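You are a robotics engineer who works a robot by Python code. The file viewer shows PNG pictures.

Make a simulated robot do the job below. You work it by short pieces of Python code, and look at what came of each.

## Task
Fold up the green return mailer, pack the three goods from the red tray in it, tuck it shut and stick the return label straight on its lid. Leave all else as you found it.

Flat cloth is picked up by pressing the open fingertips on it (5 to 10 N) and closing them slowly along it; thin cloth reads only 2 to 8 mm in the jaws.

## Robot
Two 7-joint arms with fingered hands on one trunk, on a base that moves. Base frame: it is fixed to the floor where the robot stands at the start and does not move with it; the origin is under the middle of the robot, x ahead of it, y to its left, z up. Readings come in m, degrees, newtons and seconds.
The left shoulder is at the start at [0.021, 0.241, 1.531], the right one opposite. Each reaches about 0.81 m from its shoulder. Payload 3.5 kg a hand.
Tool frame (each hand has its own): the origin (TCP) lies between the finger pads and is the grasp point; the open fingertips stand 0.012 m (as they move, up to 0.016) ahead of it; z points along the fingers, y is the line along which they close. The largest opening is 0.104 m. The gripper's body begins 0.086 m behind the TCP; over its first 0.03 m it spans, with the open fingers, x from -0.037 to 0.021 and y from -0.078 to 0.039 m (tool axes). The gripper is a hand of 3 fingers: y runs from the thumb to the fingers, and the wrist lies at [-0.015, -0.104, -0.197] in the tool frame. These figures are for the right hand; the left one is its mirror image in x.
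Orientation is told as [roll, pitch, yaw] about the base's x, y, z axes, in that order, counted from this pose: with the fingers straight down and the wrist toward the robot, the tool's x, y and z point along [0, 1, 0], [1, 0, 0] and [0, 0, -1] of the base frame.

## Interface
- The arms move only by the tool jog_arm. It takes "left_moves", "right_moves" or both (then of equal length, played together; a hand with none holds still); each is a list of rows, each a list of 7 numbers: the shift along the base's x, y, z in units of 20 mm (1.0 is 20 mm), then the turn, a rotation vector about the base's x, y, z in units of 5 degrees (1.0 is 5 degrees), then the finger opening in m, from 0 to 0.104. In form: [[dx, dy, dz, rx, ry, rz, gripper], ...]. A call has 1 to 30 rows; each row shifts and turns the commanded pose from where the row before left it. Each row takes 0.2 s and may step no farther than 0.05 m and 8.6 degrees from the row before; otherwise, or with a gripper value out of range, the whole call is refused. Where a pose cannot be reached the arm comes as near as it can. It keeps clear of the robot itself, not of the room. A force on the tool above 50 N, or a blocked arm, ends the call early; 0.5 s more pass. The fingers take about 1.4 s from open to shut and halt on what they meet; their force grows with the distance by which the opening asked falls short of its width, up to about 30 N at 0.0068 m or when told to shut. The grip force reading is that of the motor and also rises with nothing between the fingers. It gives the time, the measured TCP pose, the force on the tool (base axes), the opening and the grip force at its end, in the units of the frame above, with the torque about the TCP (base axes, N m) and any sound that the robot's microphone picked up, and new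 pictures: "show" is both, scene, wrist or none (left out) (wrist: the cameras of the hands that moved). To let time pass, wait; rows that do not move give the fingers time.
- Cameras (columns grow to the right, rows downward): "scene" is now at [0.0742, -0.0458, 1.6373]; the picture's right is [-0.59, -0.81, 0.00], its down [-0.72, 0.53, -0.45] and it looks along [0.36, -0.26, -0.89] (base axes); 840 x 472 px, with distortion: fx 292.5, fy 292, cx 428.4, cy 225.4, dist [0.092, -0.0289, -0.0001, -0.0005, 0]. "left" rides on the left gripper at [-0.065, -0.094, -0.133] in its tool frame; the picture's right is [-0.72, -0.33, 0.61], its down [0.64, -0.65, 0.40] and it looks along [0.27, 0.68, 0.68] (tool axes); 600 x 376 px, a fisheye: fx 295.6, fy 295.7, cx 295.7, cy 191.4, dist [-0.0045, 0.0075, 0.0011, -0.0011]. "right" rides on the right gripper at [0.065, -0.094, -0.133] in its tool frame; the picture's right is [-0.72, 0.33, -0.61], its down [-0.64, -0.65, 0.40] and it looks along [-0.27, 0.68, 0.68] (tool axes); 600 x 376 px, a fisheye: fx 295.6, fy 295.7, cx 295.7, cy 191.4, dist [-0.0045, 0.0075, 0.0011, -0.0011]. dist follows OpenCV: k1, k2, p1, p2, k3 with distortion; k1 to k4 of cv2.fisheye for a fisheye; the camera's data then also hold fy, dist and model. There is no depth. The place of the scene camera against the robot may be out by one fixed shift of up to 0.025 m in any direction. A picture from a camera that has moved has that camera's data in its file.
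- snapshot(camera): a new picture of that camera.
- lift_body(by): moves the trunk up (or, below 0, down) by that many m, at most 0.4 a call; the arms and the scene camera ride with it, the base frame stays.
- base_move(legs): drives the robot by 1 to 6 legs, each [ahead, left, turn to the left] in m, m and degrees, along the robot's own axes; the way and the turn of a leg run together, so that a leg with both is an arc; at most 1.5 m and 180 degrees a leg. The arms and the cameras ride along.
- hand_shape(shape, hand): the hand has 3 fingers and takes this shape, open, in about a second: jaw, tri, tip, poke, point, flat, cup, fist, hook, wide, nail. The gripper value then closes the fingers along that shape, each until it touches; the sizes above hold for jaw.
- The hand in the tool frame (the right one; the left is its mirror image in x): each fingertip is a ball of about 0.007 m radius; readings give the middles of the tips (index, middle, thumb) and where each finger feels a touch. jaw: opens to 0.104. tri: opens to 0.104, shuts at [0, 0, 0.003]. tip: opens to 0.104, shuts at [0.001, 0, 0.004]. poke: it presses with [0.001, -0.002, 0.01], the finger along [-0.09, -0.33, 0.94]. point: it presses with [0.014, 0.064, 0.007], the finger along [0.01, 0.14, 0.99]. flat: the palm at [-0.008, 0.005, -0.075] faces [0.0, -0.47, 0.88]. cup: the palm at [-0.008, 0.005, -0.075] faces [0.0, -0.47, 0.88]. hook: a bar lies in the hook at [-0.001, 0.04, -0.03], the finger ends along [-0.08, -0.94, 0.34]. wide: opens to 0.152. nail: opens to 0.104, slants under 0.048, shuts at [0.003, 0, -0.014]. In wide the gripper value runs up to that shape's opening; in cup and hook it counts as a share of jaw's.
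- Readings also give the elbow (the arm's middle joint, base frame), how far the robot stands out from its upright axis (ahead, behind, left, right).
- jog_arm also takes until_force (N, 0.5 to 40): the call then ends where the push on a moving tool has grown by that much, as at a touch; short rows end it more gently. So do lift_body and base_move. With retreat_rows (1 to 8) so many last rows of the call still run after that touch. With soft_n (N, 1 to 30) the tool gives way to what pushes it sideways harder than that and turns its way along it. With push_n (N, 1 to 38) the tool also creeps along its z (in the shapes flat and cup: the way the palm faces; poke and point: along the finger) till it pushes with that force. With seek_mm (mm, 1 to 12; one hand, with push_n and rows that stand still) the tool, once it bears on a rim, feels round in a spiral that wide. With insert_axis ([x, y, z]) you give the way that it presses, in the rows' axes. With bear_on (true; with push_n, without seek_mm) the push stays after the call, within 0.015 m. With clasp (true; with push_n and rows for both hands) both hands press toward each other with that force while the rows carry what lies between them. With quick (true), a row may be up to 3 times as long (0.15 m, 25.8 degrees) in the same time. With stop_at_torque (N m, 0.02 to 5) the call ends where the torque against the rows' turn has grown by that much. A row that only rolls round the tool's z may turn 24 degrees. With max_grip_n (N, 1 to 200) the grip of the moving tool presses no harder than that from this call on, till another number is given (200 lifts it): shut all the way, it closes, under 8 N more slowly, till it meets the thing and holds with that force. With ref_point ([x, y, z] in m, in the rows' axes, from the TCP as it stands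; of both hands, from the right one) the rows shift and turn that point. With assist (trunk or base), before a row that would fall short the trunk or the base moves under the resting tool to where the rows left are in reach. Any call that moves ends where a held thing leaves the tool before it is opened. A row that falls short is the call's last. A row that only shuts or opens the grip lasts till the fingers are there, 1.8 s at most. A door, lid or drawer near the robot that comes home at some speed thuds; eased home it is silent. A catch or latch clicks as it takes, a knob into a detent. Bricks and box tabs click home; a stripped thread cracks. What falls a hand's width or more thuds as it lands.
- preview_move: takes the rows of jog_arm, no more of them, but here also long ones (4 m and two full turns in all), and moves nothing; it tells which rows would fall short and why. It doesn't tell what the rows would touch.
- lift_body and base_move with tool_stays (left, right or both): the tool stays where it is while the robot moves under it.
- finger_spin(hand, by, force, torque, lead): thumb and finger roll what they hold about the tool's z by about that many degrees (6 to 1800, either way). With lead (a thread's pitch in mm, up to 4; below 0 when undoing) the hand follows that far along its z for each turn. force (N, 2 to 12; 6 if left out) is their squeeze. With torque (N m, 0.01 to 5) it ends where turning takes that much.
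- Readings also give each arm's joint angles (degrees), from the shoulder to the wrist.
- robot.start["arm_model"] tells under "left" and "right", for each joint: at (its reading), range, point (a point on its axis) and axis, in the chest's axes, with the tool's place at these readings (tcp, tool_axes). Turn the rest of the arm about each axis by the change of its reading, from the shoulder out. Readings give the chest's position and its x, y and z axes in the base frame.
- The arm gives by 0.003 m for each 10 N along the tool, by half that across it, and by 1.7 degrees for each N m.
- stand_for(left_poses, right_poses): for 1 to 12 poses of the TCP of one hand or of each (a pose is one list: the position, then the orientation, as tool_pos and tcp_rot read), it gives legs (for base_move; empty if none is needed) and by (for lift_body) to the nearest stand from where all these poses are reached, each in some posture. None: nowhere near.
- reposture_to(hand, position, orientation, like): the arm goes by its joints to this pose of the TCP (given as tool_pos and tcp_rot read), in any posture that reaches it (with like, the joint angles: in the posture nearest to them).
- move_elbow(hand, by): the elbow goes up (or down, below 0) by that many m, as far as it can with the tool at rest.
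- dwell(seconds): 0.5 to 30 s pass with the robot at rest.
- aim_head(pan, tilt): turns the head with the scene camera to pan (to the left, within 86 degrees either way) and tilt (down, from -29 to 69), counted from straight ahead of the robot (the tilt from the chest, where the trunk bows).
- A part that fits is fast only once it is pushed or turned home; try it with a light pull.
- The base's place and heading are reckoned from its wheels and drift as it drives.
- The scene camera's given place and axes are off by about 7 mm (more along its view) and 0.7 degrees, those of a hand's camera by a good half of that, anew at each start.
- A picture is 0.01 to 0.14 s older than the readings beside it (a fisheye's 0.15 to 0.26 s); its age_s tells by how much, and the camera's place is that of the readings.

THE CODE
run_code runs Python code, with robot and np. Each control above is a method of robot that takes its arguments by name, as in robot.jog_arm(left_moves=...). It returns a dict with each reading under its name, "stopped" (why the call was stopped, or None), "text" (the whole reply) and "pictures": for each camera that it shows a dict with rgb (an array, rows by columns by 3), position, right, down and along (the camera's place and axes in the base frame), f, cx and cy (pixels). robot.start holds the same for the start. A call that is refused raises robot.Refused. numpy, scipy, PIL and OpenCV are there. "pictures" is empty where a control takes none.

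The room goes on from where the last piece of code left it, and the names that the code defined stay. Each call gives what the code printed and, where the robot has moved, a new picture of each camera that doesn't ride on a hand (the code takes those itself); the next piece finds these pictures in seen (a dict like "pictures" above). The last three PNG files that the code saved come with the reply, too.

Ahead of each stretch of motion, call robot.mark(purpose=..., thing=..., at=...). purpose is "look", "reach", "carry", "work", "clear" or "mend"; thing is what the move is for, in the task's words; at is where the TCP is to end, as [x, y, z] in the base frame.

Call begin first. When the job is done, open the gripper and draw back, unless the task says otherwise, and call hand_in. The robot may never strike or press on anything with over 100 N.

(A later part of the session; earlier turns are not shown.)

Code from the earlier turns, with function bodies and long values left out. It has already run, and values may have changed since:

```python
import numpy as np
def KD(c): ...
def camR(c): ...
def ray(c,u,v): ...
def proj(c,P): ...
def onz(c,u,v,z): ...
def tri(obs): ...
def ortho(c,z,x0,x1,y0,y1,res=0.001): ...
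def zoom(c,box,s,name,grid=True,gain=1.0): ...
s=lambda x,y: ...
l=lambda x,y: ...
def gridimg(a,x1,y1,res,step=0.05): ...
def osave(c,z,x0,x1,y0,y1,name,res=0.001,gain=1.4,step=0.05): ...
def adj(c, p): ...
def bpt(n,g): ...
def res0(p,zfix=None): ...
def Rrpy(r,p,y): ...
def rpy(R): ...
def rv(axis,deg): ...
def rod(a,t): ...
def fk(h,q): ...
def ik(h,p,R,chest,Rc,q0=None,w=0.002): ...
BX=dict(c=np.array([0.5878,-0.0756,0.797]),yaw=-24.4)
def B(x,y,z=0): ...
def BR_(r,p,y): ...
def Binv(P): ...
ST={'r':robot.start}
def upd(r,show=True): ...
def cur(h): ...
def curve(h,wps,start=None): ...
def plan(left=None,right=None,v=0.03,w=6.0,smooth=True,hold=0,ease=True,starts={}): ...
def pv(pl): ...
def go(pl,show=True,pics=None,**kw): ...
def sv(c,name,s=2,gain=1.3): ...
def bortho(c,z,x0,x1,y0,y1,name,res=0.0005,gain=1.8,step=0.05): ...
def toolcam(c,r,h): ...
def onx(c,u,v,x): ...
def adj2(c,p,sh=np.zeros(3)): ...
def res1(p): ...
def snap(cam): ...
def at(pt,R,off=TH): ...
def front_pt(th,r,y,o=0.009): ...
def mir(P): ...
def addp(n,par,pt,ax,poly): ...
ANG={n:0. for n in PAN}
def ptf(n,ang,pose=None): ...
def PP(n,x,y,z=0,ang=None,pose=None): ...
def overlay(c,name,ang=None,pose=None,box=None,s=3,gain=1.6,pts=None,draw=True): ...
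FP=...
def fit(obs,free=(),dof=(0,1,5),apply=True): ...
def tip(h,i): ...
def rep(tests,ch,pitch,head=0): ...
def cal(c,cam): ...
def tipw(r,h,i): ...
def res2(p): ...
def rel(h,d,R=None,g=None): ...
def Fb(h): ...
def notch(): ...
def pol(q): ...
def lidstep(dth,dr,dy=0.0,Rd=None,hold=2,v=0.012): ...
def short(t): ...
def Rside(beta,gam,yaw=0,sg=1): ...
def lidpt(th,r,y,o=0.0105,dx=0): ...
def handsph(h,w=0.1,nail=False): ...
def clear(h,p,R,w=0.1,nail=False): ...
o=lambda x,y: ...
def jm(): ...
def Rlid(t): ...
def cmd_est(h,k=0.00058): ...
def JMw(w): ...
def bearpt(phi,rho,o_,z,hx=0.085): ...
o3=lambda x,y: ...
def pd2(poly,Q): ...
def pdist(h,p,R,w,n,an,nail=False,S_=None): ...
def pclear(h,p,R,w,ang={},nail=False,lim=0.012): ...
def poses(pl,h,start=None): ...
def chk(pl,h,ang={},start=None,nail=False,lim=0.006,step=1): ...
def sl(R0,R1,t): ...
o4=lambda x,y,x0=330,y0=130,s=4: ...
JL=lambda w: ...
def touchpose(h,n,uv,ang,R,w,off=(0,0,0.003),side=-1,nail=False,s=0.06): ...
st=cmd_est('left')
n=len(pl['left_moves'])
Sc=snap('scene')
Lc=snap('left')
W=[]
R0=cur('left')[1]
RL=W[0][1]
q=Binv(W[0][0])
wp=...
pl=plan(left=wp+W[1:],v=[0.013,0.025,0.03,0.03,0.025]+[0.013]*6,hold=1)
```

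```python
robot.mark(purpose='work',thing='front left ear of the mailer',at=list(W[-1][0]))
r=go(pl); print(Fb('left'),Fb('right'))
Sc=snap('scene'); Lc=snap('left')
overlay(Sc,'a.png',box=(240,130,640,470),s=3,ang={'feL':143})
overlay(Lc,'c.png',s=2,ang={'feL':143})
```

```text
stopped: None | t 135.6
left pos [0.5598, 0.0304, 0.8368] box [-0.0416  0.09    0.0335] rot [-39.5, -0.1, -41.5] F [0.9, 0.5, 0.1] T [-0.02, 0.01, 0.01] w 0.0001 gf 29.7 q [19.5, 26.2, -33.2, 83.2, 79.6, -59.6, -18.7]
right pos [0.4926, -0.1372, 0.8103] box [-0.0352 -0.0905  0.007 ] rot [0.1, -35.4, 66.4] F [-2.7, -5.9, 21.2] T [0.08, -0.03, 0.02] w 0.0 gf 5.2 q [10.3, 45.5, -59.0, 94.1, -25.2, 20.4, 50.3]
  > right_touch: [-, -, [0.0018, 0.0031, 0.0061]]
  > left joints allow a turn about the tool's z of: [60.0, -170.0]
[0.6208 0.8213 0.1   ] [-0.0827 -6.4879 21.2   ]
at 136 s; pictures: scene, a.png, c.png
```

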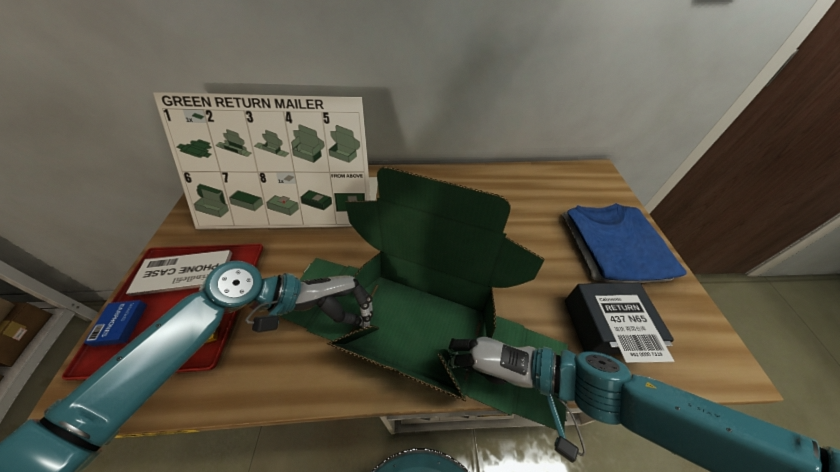

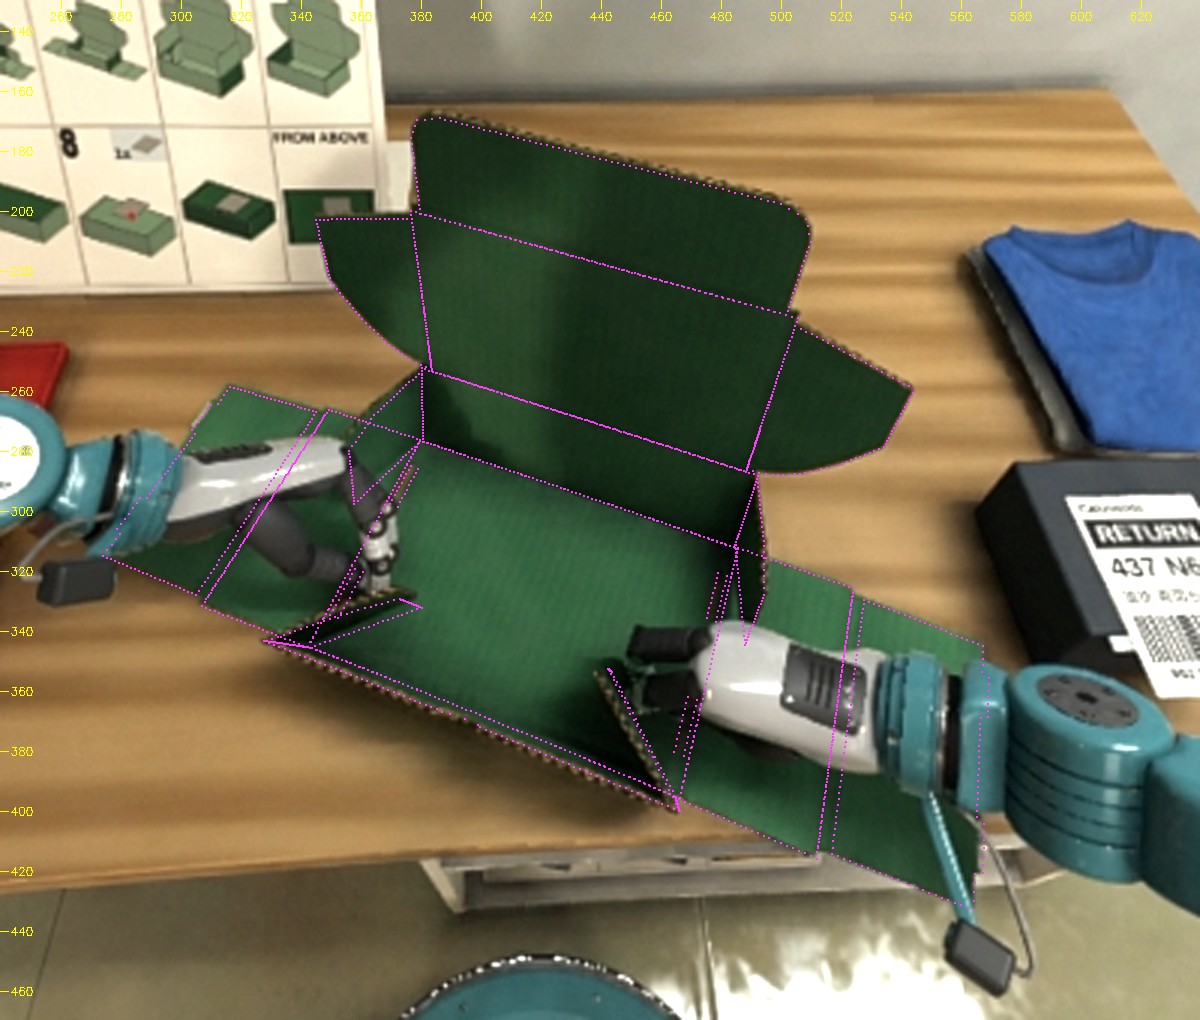

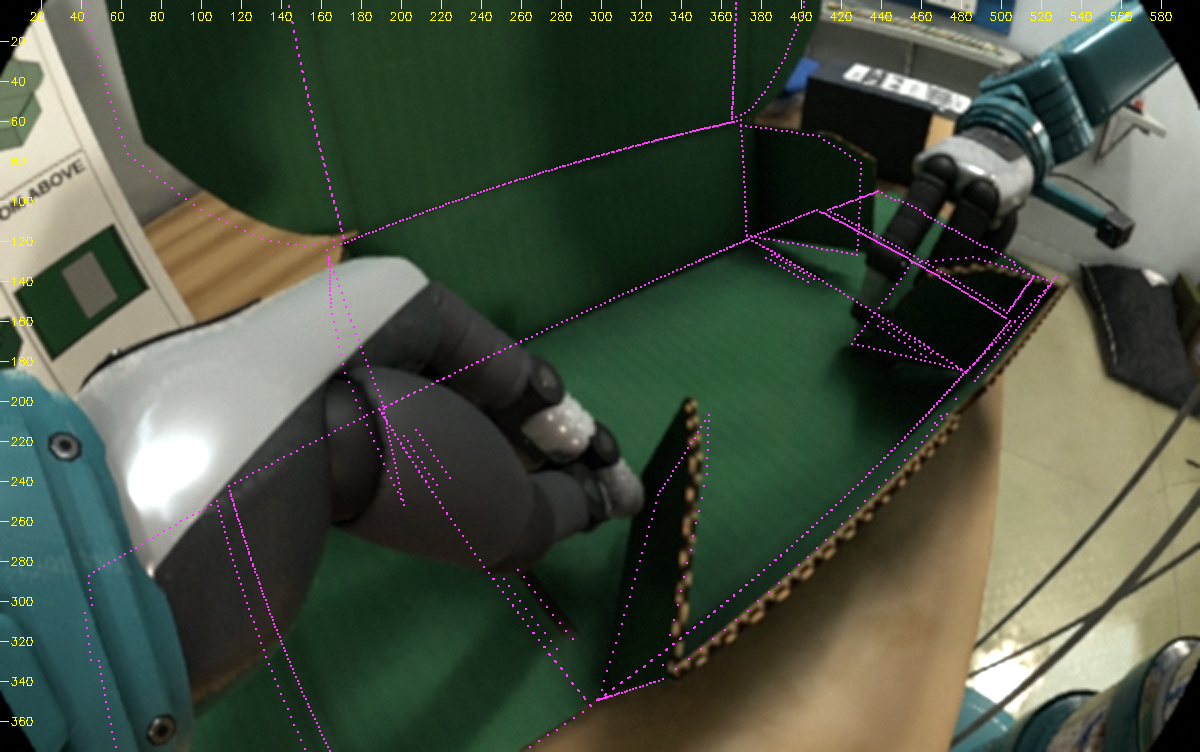

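```python
ANG.update(feL=77)
R0=cur('left')[1]
for yw,Y_,pit in [(-20,0.045,0),(-30,0.05,0),(-10,0.05,0)]:
    RS=BR_(0,pit,yw)
    ps=B(-0.05,Y_,0.0115)
    # slide hand toward +X until thumb just touches wall at 87
    for X_ in np.arange(-0.07,-0.03,0.001):
        ps=B(X_,Y_,0.0115)
        if pdist('left',ps,RS,0.08,'front',{**ANG,'front':87})[26:41].min()<0.0005: break
    print(yw,np.round(Binv(ps),3),pclear('left',ps,RS,0.08,{'front':87}))
    wp=[(B(-0.047,0.086,0.033),R0,0.0),(B(-0.028,0.122,0.04),R0,0.0),(B(-0.03,0.125,0.092),sl(R0,RS,0.3),0.03),(B(-0.07,Y_+0.02,0.108),sl(R0,RS,0.85),0.07),(B(X_-0.012,Y_,0.06),RS,0.08),(B(X_-0.003,Y_,0.02),RS,0.08)]
    pl=plan(left=wp,v=[0.006,0.014,0.028,0.03,0.03,0.018]); pv(pl); chk(pl,'left',lim=0.004)
```

```text
-20 [-0.064  0.045  0.011] {'base': (0.0015, 50), 'front': (-0.0002, 29), 'table': 0.004}
15 rows: every row is in reach
left fingertips at the last pose, as now bent (base frame): [[0.511, -0.005, 0.824], [0.526, 0.001, 0.822], [0.52, -0.003, 0.825]]
   0 [-0.045  0.087  0.033] 0.0 {'feL': (-0.0108, 32)}
   1 [-0.046  0.087  0.033] 0.0 {'feL': (-0.0108, 32)}
   2 [-0.039  0.1    0.034] 0.0 {'feL': (-0.0102, 34)}
   3 [-0.03   0.116  0.037] 0.0 {'feL': (-0.0086, 37), 'beL': (0.0019, 55)}
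   4 [-0.028  0.123  0.044] 0.005 {'feL': (-0.0073, 38), 'beL': (0.0025, 55)}
   5 [-0.029  0.125  0.076] 0.02 {'feL': (-0.0072, 39)}
   6 [-0.031  0.124  0.094] 0.033 {'feL': (0.0039, 40)}
   13 [-0.071  0.044  0.027] 0.08 {'front': (0.0014, 32)}
   14 [-0.067  0.045  0.02 ] 0.08 {'front': (-0.0058, 30), 'table': 0.012}
-30 [-0.067  0.05   0.011] {'base': (0.0015, 50), 'front': (0.0001, 29), 'table': 0.004}
15 rows: every row is in reach
left fingertips at the last pose, as now bent (base frame): [[0.51, 0.002, 0.824], [0.525, 0.006, 0.822], [0.519, 0.002, 0.825]]
   0 [-0.045  0.087  0.033] 0.0 {'feL': (-0.0108, 32)}
   1 [-0.046  0.087  0.033] 0.0 {'feL': (-0.0108, 32)}
   2 [-0.038  0.101  0.035] 0.0 {'feL': (-0.0102, 34)}
   3 [-0.03   0.117  0.038] 0.0 {'feL': (-0.0078, 37), 'beL': (0.0018, 55)}
   4 [-0.028  0.123  0.046] 0.006 {'feL': (-0.0075, 39), 'beL': (0.0023, 55)}
   5 [-0.03   0.125  0.078] 0.02 {'feL': (-0.0067, 40)}
   6 [-0.031  0.124  0.095] 0.034 {'feL': (0.0038, 40)}
   13 [-0.074  0.048  0.027] 0.08 {'front': (0.0014, 32)}
   14 [-0.07  0.05  0.02] 0.08 {'front': (-0.0059, 30), 'table': 0.012}
-10 [-0.063  0.05   0.011] {'base': (0.0015, 50), 'front': (0.0005, 29), 'table': 0.004}
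15 rows: every row is in reach
left fingertips at the last pose, as now bent (base frame): [[0.515, -0.002, 0.824], [0.528, 0.007, 0.822], [0.524, 0.002, 0.825]]
   0 [-0.045  0.087  0.033] 0.0 {'feL': (-0.0108, 32)}
   1 [-0.046  0.087  0.033] 0.0 {'feL': (-0.0108, 32)}
   2 [-0.038  0.101  0.034] 0.0 {'feL': (-0.0102, 34)}
   3 [-0.03   0.117  0.037] 0.0 {'feL': (-0.0083, 37), 'beL': (0.0019, 55)}
   4 [-0.028  0.123  0.045] 0.005 {'feL': (-0.0073, 38), 'beL': (0.0027, 55)}
   5 [-0.03   0.125  0.077] 0.02 {'feL': (-0.0067, 39)}
   13 [-0.07   0.049  0.027] 0.08 {'front': (0.0023, 30)}
   14 [-0.066  0.05   0.02 ] 0.08 {'front': (-0.0052, 30), 'table': 0.012}
at 136 s; pictures: scene
```

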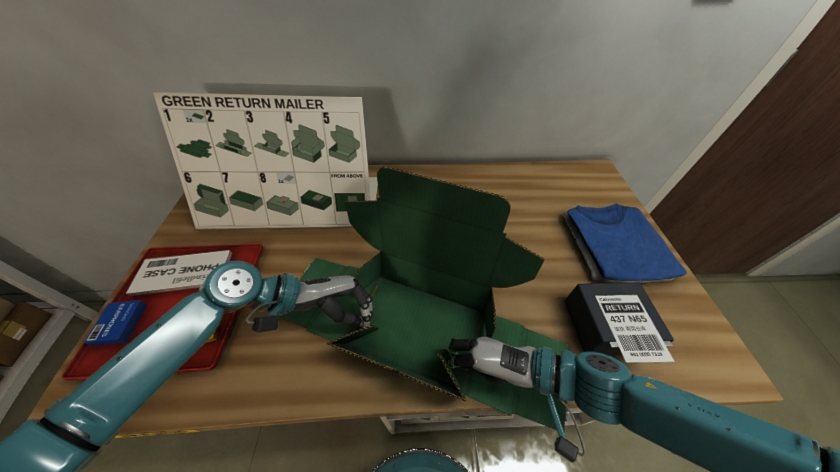

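```python
RS=BR_(0,0,-15); Y_=0.045
wp=[(B(-0.048,0.085,0.033),R0,0.0),(B(-0.03,0.12,0.04),R0,0.0),(B(-0.03,0.125,0.092),sl(R0,RS,0.3),0.03),(B(-0.072,Y_+0.022,0.108),sl(R0,RS,0.85),0.07),(B(-0.083,Y_,0.06),RS,0.08),(B(-0.08,Y_,0.022),RS,0.08),(B(-0.063,Y_,0.0155),RS,0.08)]
pl=plan(left=wp,v=[0.004,0.014,0.026,0.03,0.03,0.02,0.01]); pv(pl); chk(pl,'left',lim=0.004)
robot.mark(purpose='reach',thing='green return mailer (hold the base and front wall)',at=list(wp[-1][0]))
r=go(pl); print(Fb('left'))
Sc=snap('scene'); Lc=snap('left')
overlay(Sc,'a.png',box=(240,130,640,470),s=3,ang={'front':87})
overlay(Lc,'c.png',s=2,ang={'front':87})
```

```text
18 rows: every row is in reach
left fingertips at the last pose, as now bent (base frame): [[0.515, -0.007, 0.82], [0.529, 0.001, 0.818], [0.524, -0.004, 0.821]]
   0 [-0.045  0.087  0.033] 0.0 {'feL': (-0.0108, 32)}
   1 [-0.048  0.085  0.033] 0.0 {'feL': (-0.0108, 32)}
   2 [-0.047  0.086  0.033] 0.0 {'feL': (-0.0108, 32)}
   3 [-0.041  0.098  0.034] 0.0 {'feL': (-0.009, 34)}
   4 [-0.032  0.114  0.037] 0.0 {'feL': (-0.0087, 37), 'beL': (0.0039, 55)}
   5 [-0.03   0.121  0.044] 0.004 {'feL': (-0.0085, 38), 'beL': (0.0032, 55)}
   6 [-0.03   0.124  0.074] 0.019 {'feL': (-0.0083, 39)}
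   7 [-0.03   0.125  0.093] 0.032 {'feL': (0.0031, 40)}
   15 [-0.078  0.045  0.02 ] 0.08 {'table': 0.012}
   16 [-0.069  0.045  0.016] 0.08 {'front': (-0.0055, 30), 'table': 0.008}
   17 [-0.063  0.045  0.016] 0.08 {'front': (-0.011, 30), 'table': 0.008}
stopped: None | t 139.7
left pos [0.5213, -0.0025, 0.8195] box [-0.0635  0.0443  0.0162] rot [-0.3, 0.4, -38.7] F [-0.9, 0.5, 0.5] T [0.08, 0.07, 0.02] w 0.0796 gf 0.0 q [11.8, 24.7, -51.2, 110.4, 11.3, -60.2, 18.0]
right pos [0.4946, -0.1383, 0.8101] box [-0.033  -0.0906  0.0068] rot [0.0, -35.3, 66.3] F [0.4, -6.1, 20.4] T [0.08, -0.09, -0.05] w 0.0 gf 5.2 q [10.3, 45.3, -58.9, 94.0, -25.2, 20.3, 50.2]
  > left_touch: [-, -, [-0.005, -0.0528, 0.0112]]
  > right_touch: [-, -, [-0.0002, 0.0024, 0.0052]]
  > left joints allow a turn about the tool's z of: [220.0, -50.0]
[-1.0253  0.0932  0.5   ]
at 140 s; pictures: scene, a.png, c.png
```

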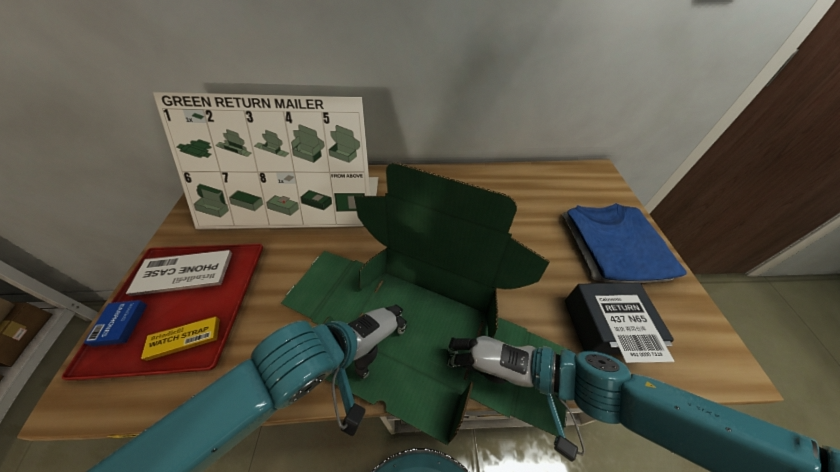

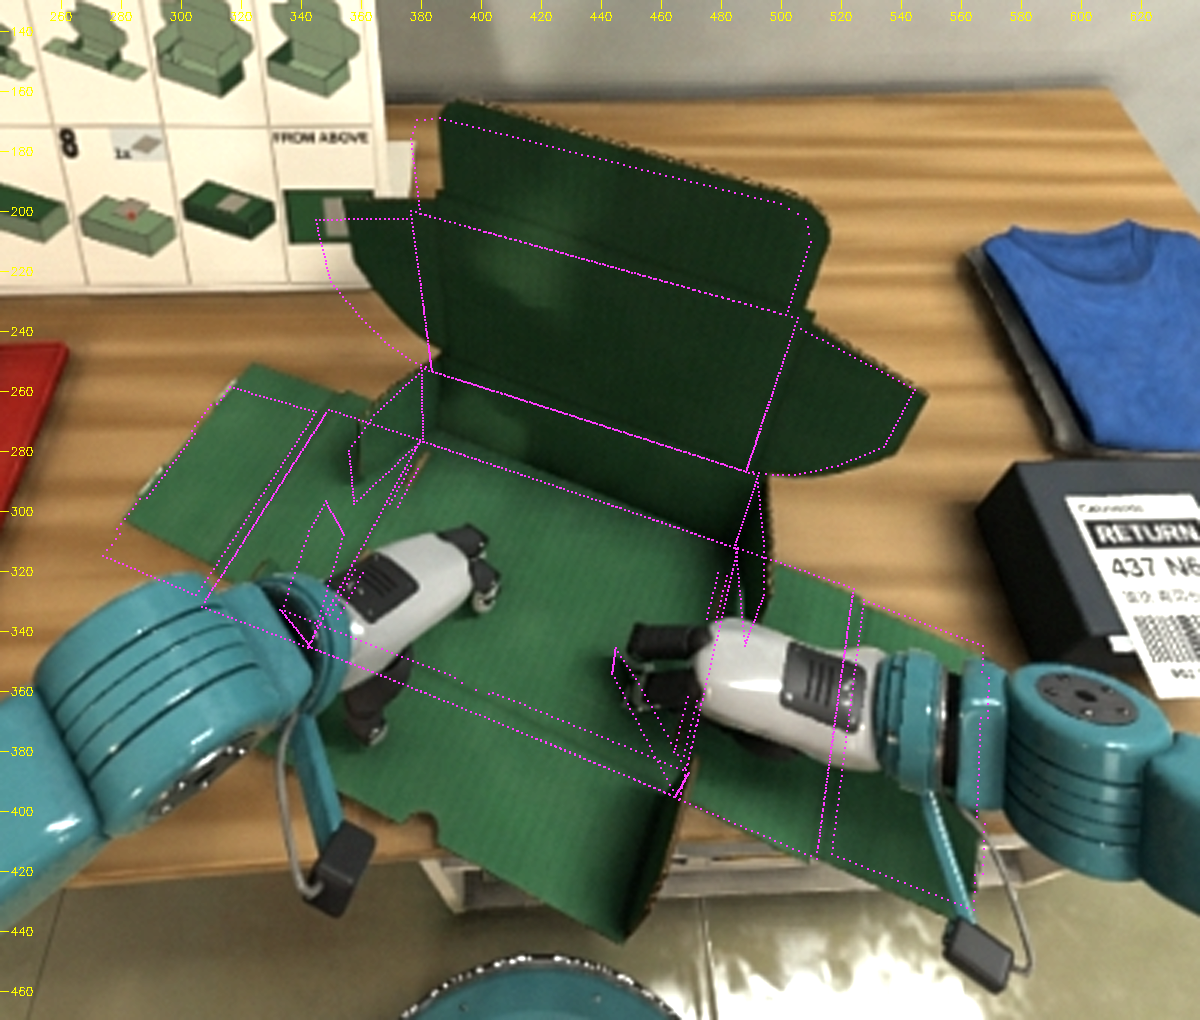

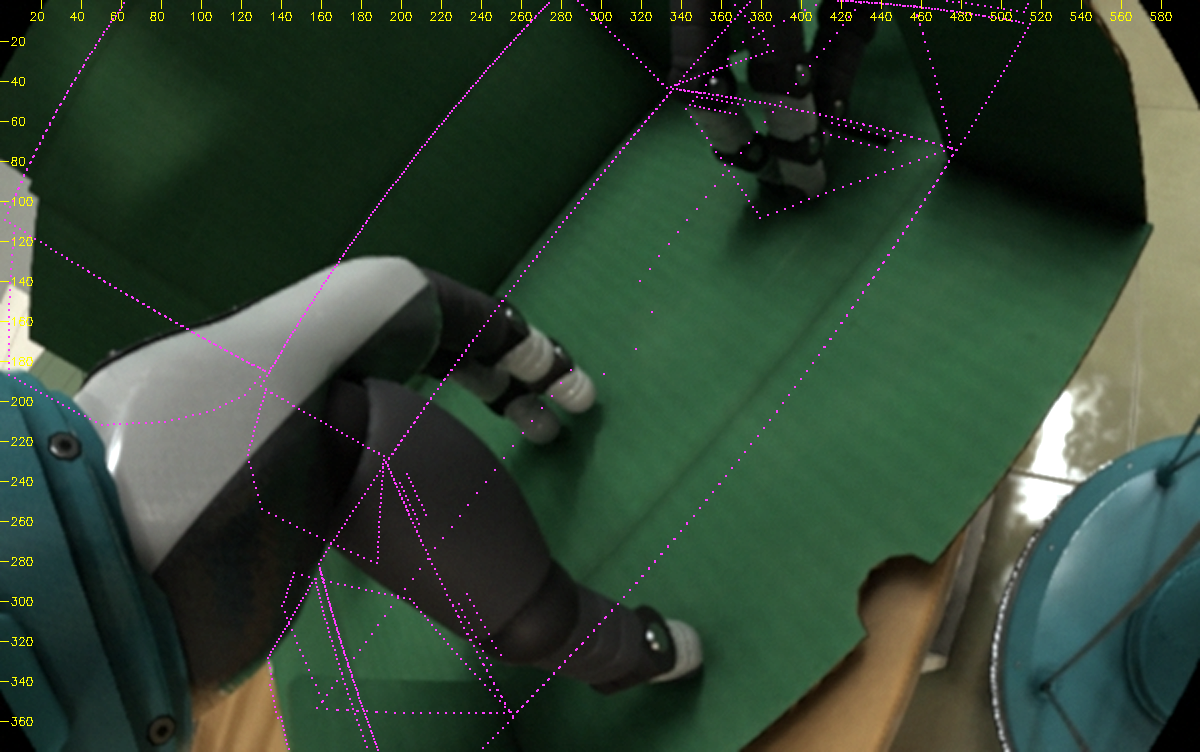

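```python
o3=lambda x,y,x0=240,y0=130:(x/3+x0-0.5,y/3+y0-0.5)
ANG.update(front=8,feR=77,feL=77)
obs=[(Sc,n,*o3(x,y)) for n,x,y in [('ifL',124,521),('ibL',252,363),('fwR',624,943),('ftR',928,397),('ftL',345,200),('ibR',980,652)]]
obs+=[(Lc,'fwR',576,113),(Lc,'notch',429.5,295),(Lc,'sfR',428,66)]
fit(obs,free=['front','back'])
overlay(Sc,'a.png',box=(240,130,640,470),s=3)
overlay(Lc,'c.png',s=2)
print([np.round(Binv(tip(h,i)),4) for h in ('left','right') for i in range(3)])
for nm in ('ifR','ibR','ofR'): print(nm,PP(*FP[nm]))
```

```text
pose [ 0.0082  0.0006  0.      0.      0.     -3.5706] {'front': np.float64(11.0), 'back': np.float64(77.5)}
res [[-0.3, -0.7], [0.5, -0.0], [-1.3, 0.1], [-0.9, -0.8], [-1.3, -0.1], [2.6, 3.4], [0.8, 0.1], [0.3, -3.9], [-1.6, 4.4]]
{'c': array([ 0.5692, -0.0715,  0.8033]), 'yaw': np.float64(-27.430783229816335)}
[array([-0.0295,  0.0224,  0.0122]), array([-0.0256,  0.0406,  0.0113]), array([-0.1204,  0.0479,  0.0134]), array([-0.0423, -0.0858,  0.0069]), array([-0.0254, -0.0858,  0.007 ]), array([-0.0334, -0.0914,  0.0087])]
ifR [ 0.3767 -0.2871  0.8033]
ibR [ 0.5037 -0.3529  0.8033]
ofR [ 0.4074 -0.2117  0.8033]
at 140 s; pictures: a.png, c.png
```

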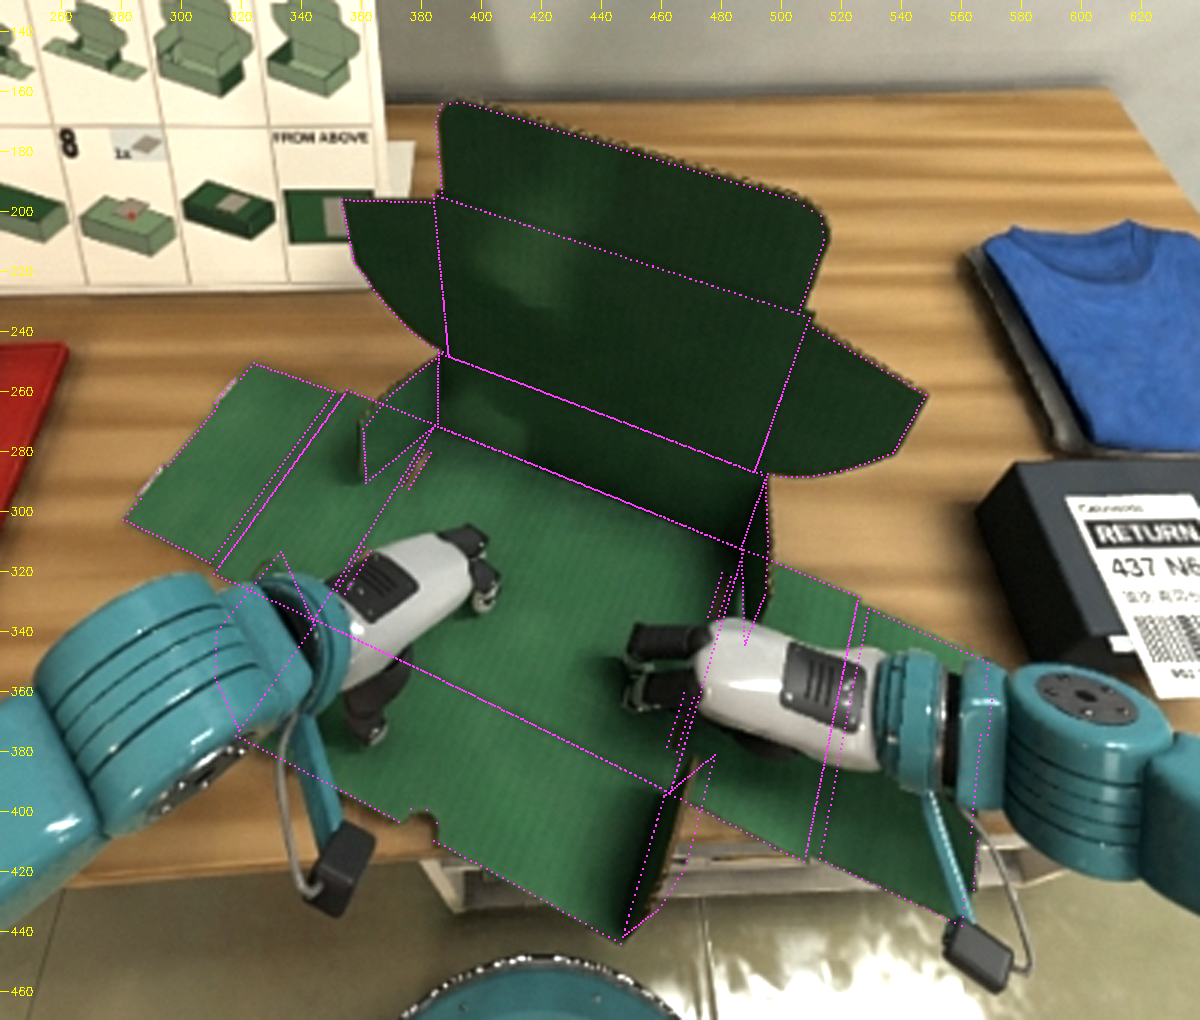

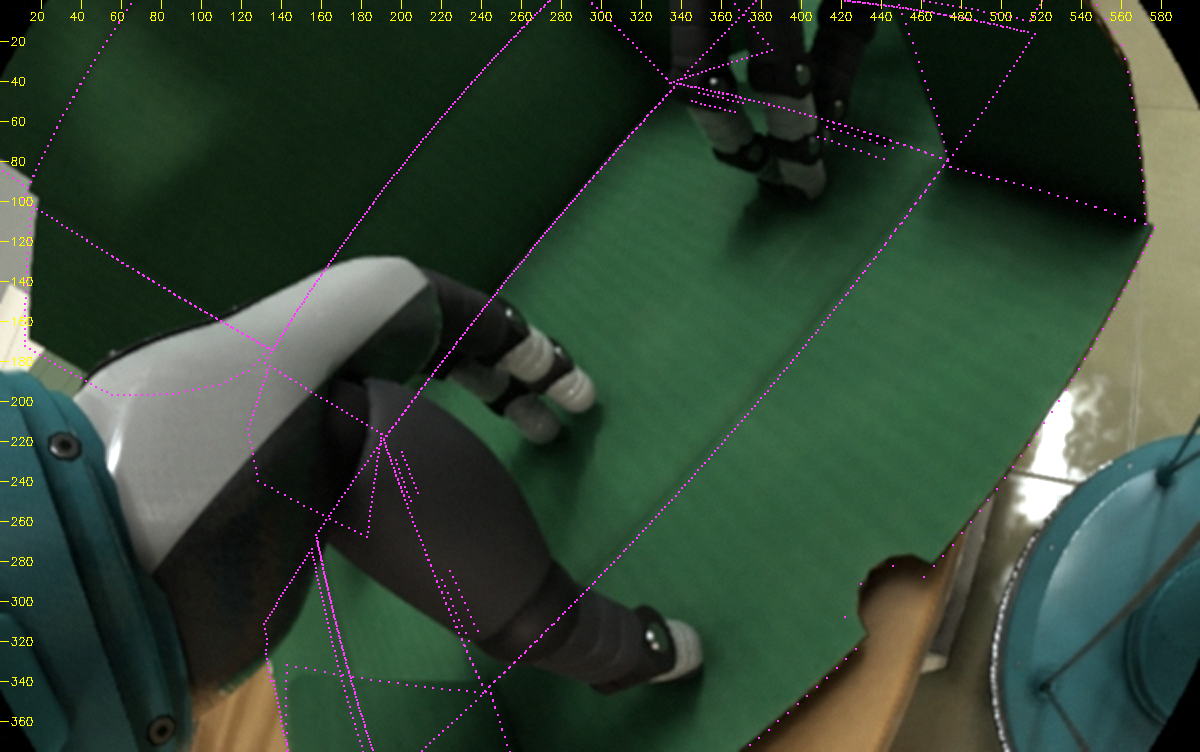

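```python
RS=BR_(0,3,-10); R0=cur('left')[1]
wp=[(B(-0.078,0.04,0.04),sl(R0,RS,0.5),0.092),(B(-0.09,0.04,0.066),RS,0.104)]
pl=plan(left=wp,v=0.012,hold=1); pv(pl)
robot.mark(purpose='mend',thing='front wall of the mailer',at=list(wp[-1][0]))
r=go(pl); print(Fb('left'),Fb('right'))
Sc=snap('scene'); Lc=snap('left')
overlay(Sc,'a.png',box=(240,130,640,470),s=3,ang={'front':45})
overlay(Lc,'c.png',s=2,ang={'front':45})
```

```text
7 rows: every row is in reach
left fingertips at the last pose, as now bent (base frame): [[0.54, -0.028, 0.864], [0.551, -0.014, 0.864], [0.469, 0.033, 0.87]]
stopped: None | t 141.3
left pos [0.5066, 0.0046, 0.8717] box [-0.0906  0.0387  0.0684] rot [-0.2, 2.3, -37.7] F [-0.5, -1.1, 0.3] T [0.0, -0.01, 0.02] w 0.0956 gf 0.1 q [12.5, 26.0, -49.6, 121.8, 12.8, -73.0, 20.1]
right pos [0.4946, -0.1383, 0.8101] box [-0.0354 -0.0937  0.0068] rot [0.0, -35.3, 66.3] F [-0.3, -5.1, 20.7] T [0.05, -0.11, -0.02] w 0.0 gf 4.9 q [10.3, 45.3, -58.9, 94.0, -25.2, 20.3, 50.2]
  > right_touch: [-, -, [-0.0005, 0.0037, 0.0061]]
  > left joints allow a turn about the tool's z of: [230.0, -60.0]
[ 0.063  -1.2067  0.3   ] [ 2.0832 -4.6648 20.7   ]
at 141 s; pictures: scene, a.png, c.png
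```

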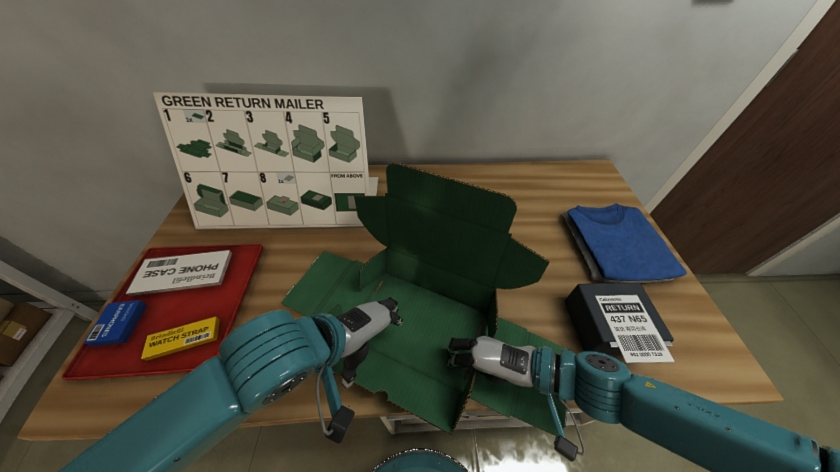

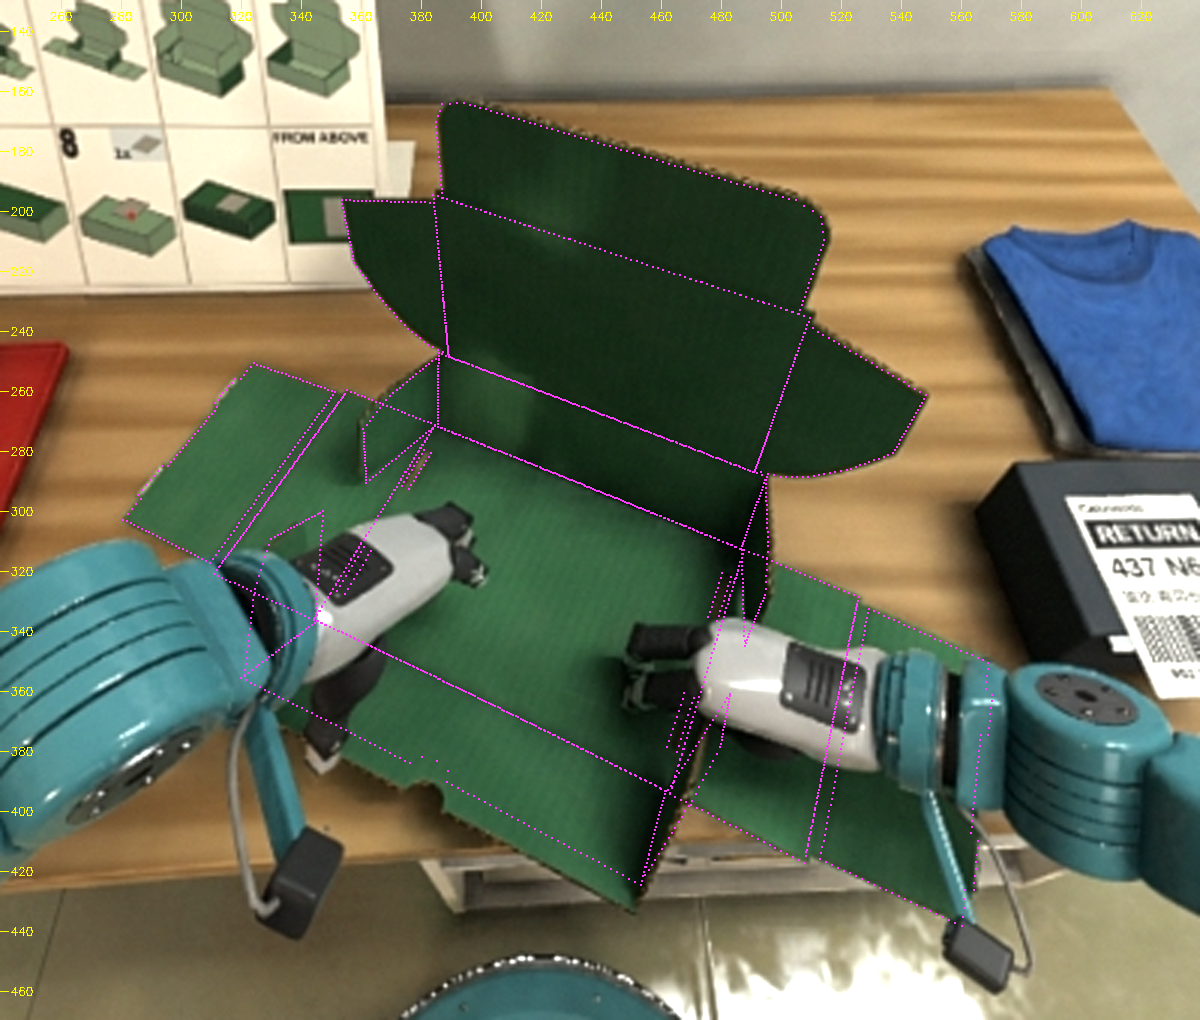

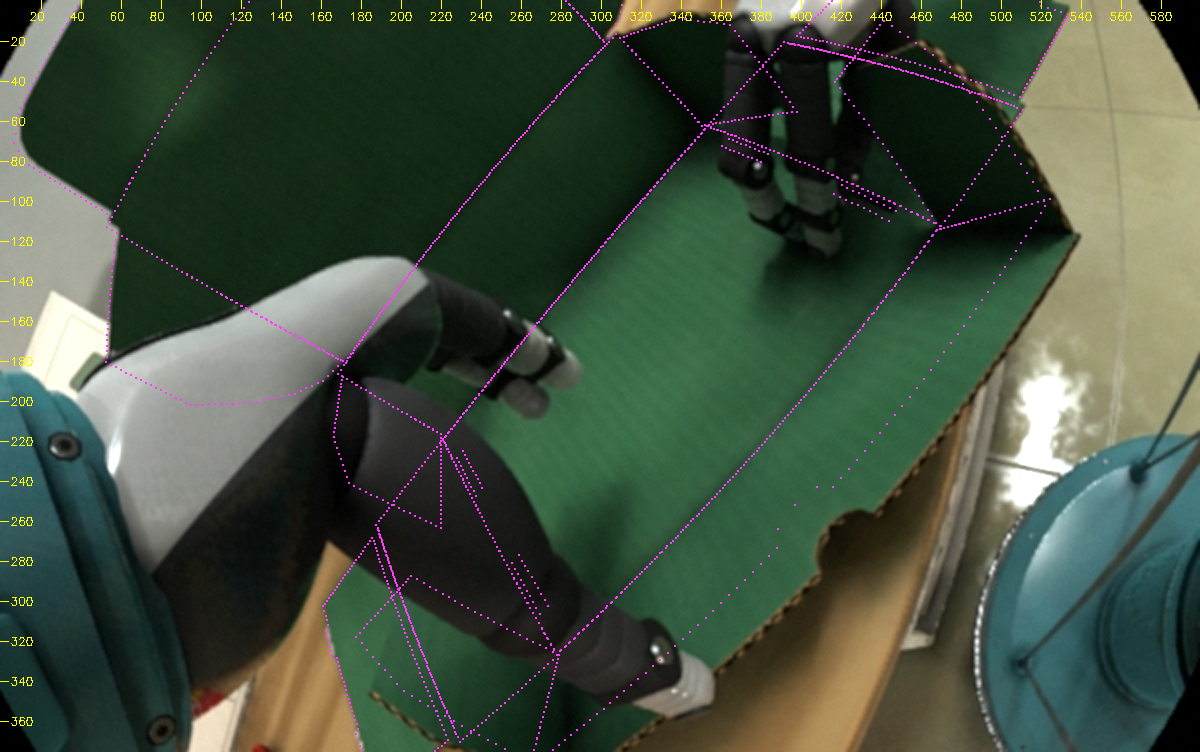

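```python
ANG.update(front=33,feR=85)
fit([(Sc,'fwR',*o3(634,911)),(Lc,'fwR',539.5,118),(Lc,'notch',409,268)],free=['front'],dof=())
ANG.update(front=33)
for fw in (33,40,50,60,75,88):
    print(fw,pclear('right',*cur('right'),0.0,{'front':fw},lim=0.02))
Rc_=snap('right'); overlay(Rc_,'b.png',s=2)
print(ST['r']['left_fingertips'],[np.round(Binv(tip('left',i)),4) for i in range(3)])
```

```text
pose [0. 0. 0. 0. 0. 0.] {'front': np.float64(33.1)}
res [[-0.9, 0.2], [-2.0, 0.3], [2.6, -3.1]]
{'c': array([ 0.5692, -0.0715,  0.8033]), 'yaw': np.float64(-27.430783229816335)}
33 {'base': (-0.0069, 40), 'feR': (0.0099, 18), 'outR': (0.0032, 37), 'table': -0.005}
40 {'base': (-0.0069, 40), 'feR': (0.0073, 18), 'outR': (0.0032, 37), 'table': -0.005}
50 {'base': (-0.0069, 40), 'feR': (0.0014, 18), 'outR': (0.0032, 37), 'table': -0.005}
60 {'base': (-0.0069, 40), 'feR': (-0.0063, 18), 'outR': (0.0032, 37), 'table': -0.005}
75 {'base': (-0.0069, 40), 'feR': (-0.0098, 35), 'outR': (0.0032, 37), 'table': -0.005}
88 {'base': (-0.0069, 40), 'feR': (-0.01, 35), 'outR': (0.0032, 37), 'table': -0.005}
[[-0.0056, 0.0585, 0.002], [0.0115, 0.0593, 0.004], [-0.0001, -0.0593, 0.001]] [array([-0.0342,  0.0228,  0.0641]), array([-0.0304,  0.0395,  0.062 ]), array([-0.149 ,  0.0492,  0.0698])]
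at 141 s; pictures: b.png
```

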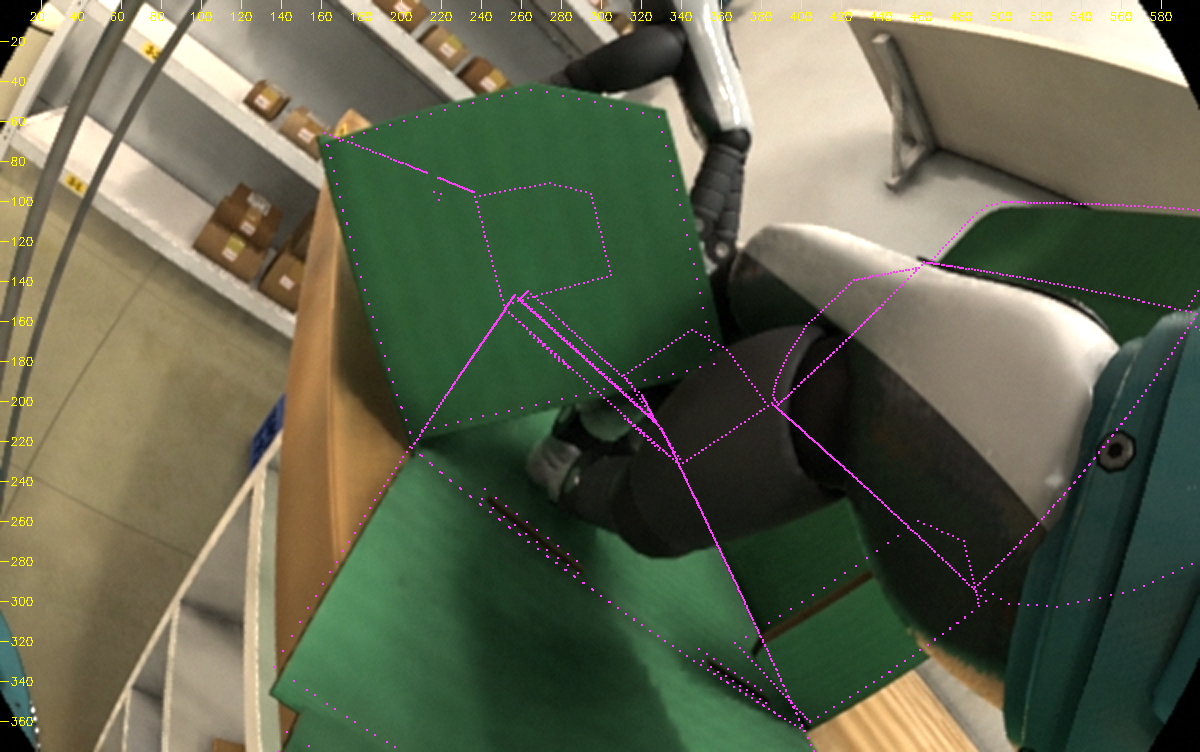

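```python
RS=BR_(0,7,-8); R0=cur('left')[1]; Y_=0.04
fp=lambda x,z,w:(at(B(x,Y_-0.008,z),RS,JL(w)),RS,w)
wp=[(B(-0.102,Y_,0.058),sl(R0,RS,0.6),0.104),fp(-0.046,0.022,0.104),fp(-0.032,0.011,0.104)]
pl=plan(left=wp,v=[0.012,0.016,0.01]); pv(pl); chk(pl,'left',lim=0.008)
for fw in (40,45,50): print(fw,pclear('left',*wp[-1],{'front':fw}))
for w in (0.06,0.05,0.044,0.04):
    print(w,[(fw,pclear('left',*fp(-0.032,0.007,w),{'front':fw}).get('front')) for fw in (80,85,90)])
```

```text
6 rows: every row is in reach
left fingertips at the last pose, as now bent (base frame): [[0.551, -0.034, 0.813], [0.56, -0.02, 0.812], [0.458, 0.039, 0.831]]
   3 [-0.103  0.037  0.03 ] 0.104 {'table': 0.015}
   4 [-0.095  0.037  0.023] 0.104 {'base': (0.006, 50), 'front': (-0.0004, 38), 'table': 0.008}
   5 [-0.09   0.037  0.022] 0.104 {'base': (0.0047, 50), 'front': (-0.0061, 38), 'table': 0.007}
40 {'base': (0.0047, 50), 'front': (-0.0021, 37), 'table': 0.007}
45 {'base': (0.0047, 50), 'front': (0.0001, 35), 'table': 0.007}
50 {'base': (0.0047, 50), 'front': (0.0015, 34), 'table': 0.007}
0.06 [(80, (-0.006, 30)), (85, (-0.0004, 30)), (90, (0.0039, 29))]
0.05 [(80, (-0.0106, 30)), (85, (-0.0062, 30)), (90, (-0.0003, 29))]
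0.044 [(80, (-0.0117, 30)), (85, (-0.0096, 30)), (90, (-0.0035, 30))]
0.04 [(80, (-0.0115, 30)), (85, (-0.0117, 30)), (90, (-0.0059, 30))]
at 141 s; pictures: scene
```

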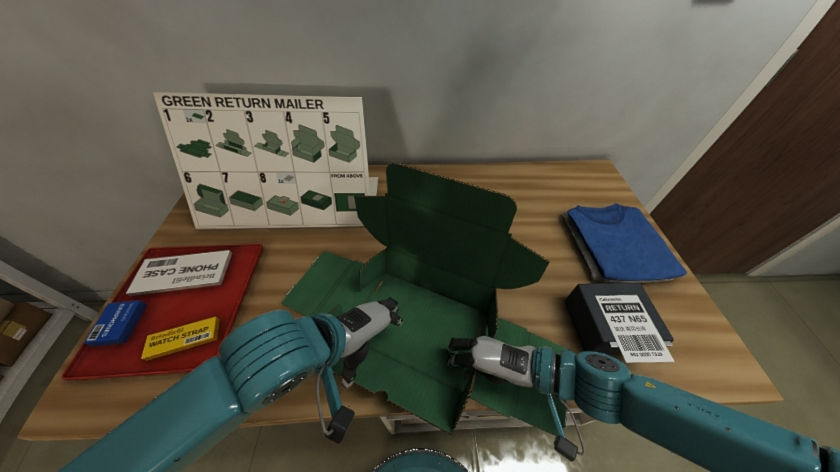

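```python
robot.mark(purpose='mend',thing='front wall of the mailer',at=list(wp[-1][0]))
r=go(pl); print(Fb('left'))
Lc=snap('left'); overlay(Lc,'c.png',s=2,ang={'front':45})
```

```text
stopped: None | t 143.1
left pos [0.5056, 0.005, 0.8231] box [-0.0917  0.0386  0.0198] rot [0.3, 7.6, -35.0] F [-4.2, 2.7, 4.2] T [0.05, 0.1, 0.0] w 0.1041 gf 0.0 q [12.4, 22.3, -51.1, 112.0, 10.5, -71.7, 20.7]
right pos [0.4946, -0.1383, 0.8101] box [-0.0354 -0.0937  0.0068] rot [-0.1, -35.3, 66.3] F [0.9, -5.5, 20.8] T [0.08, -0.06, -0.07] w 0.0 gf 5.4 q [10.3, 45.3, -58.8, 93.9, -25.2, 20.3, 50.2]
  > left_touch: [-, -, [-0.001, -0.0532, -0.0119]]
  > right_touch: [-, -, [0.0005, 0.0029, 0.0055]]
  > left joints allow a turn about the tool's z of: [210.0, -60.0]
[-4.9716  0.4616  4.2   ]
at 143 s; pictures: scene, c.png
```

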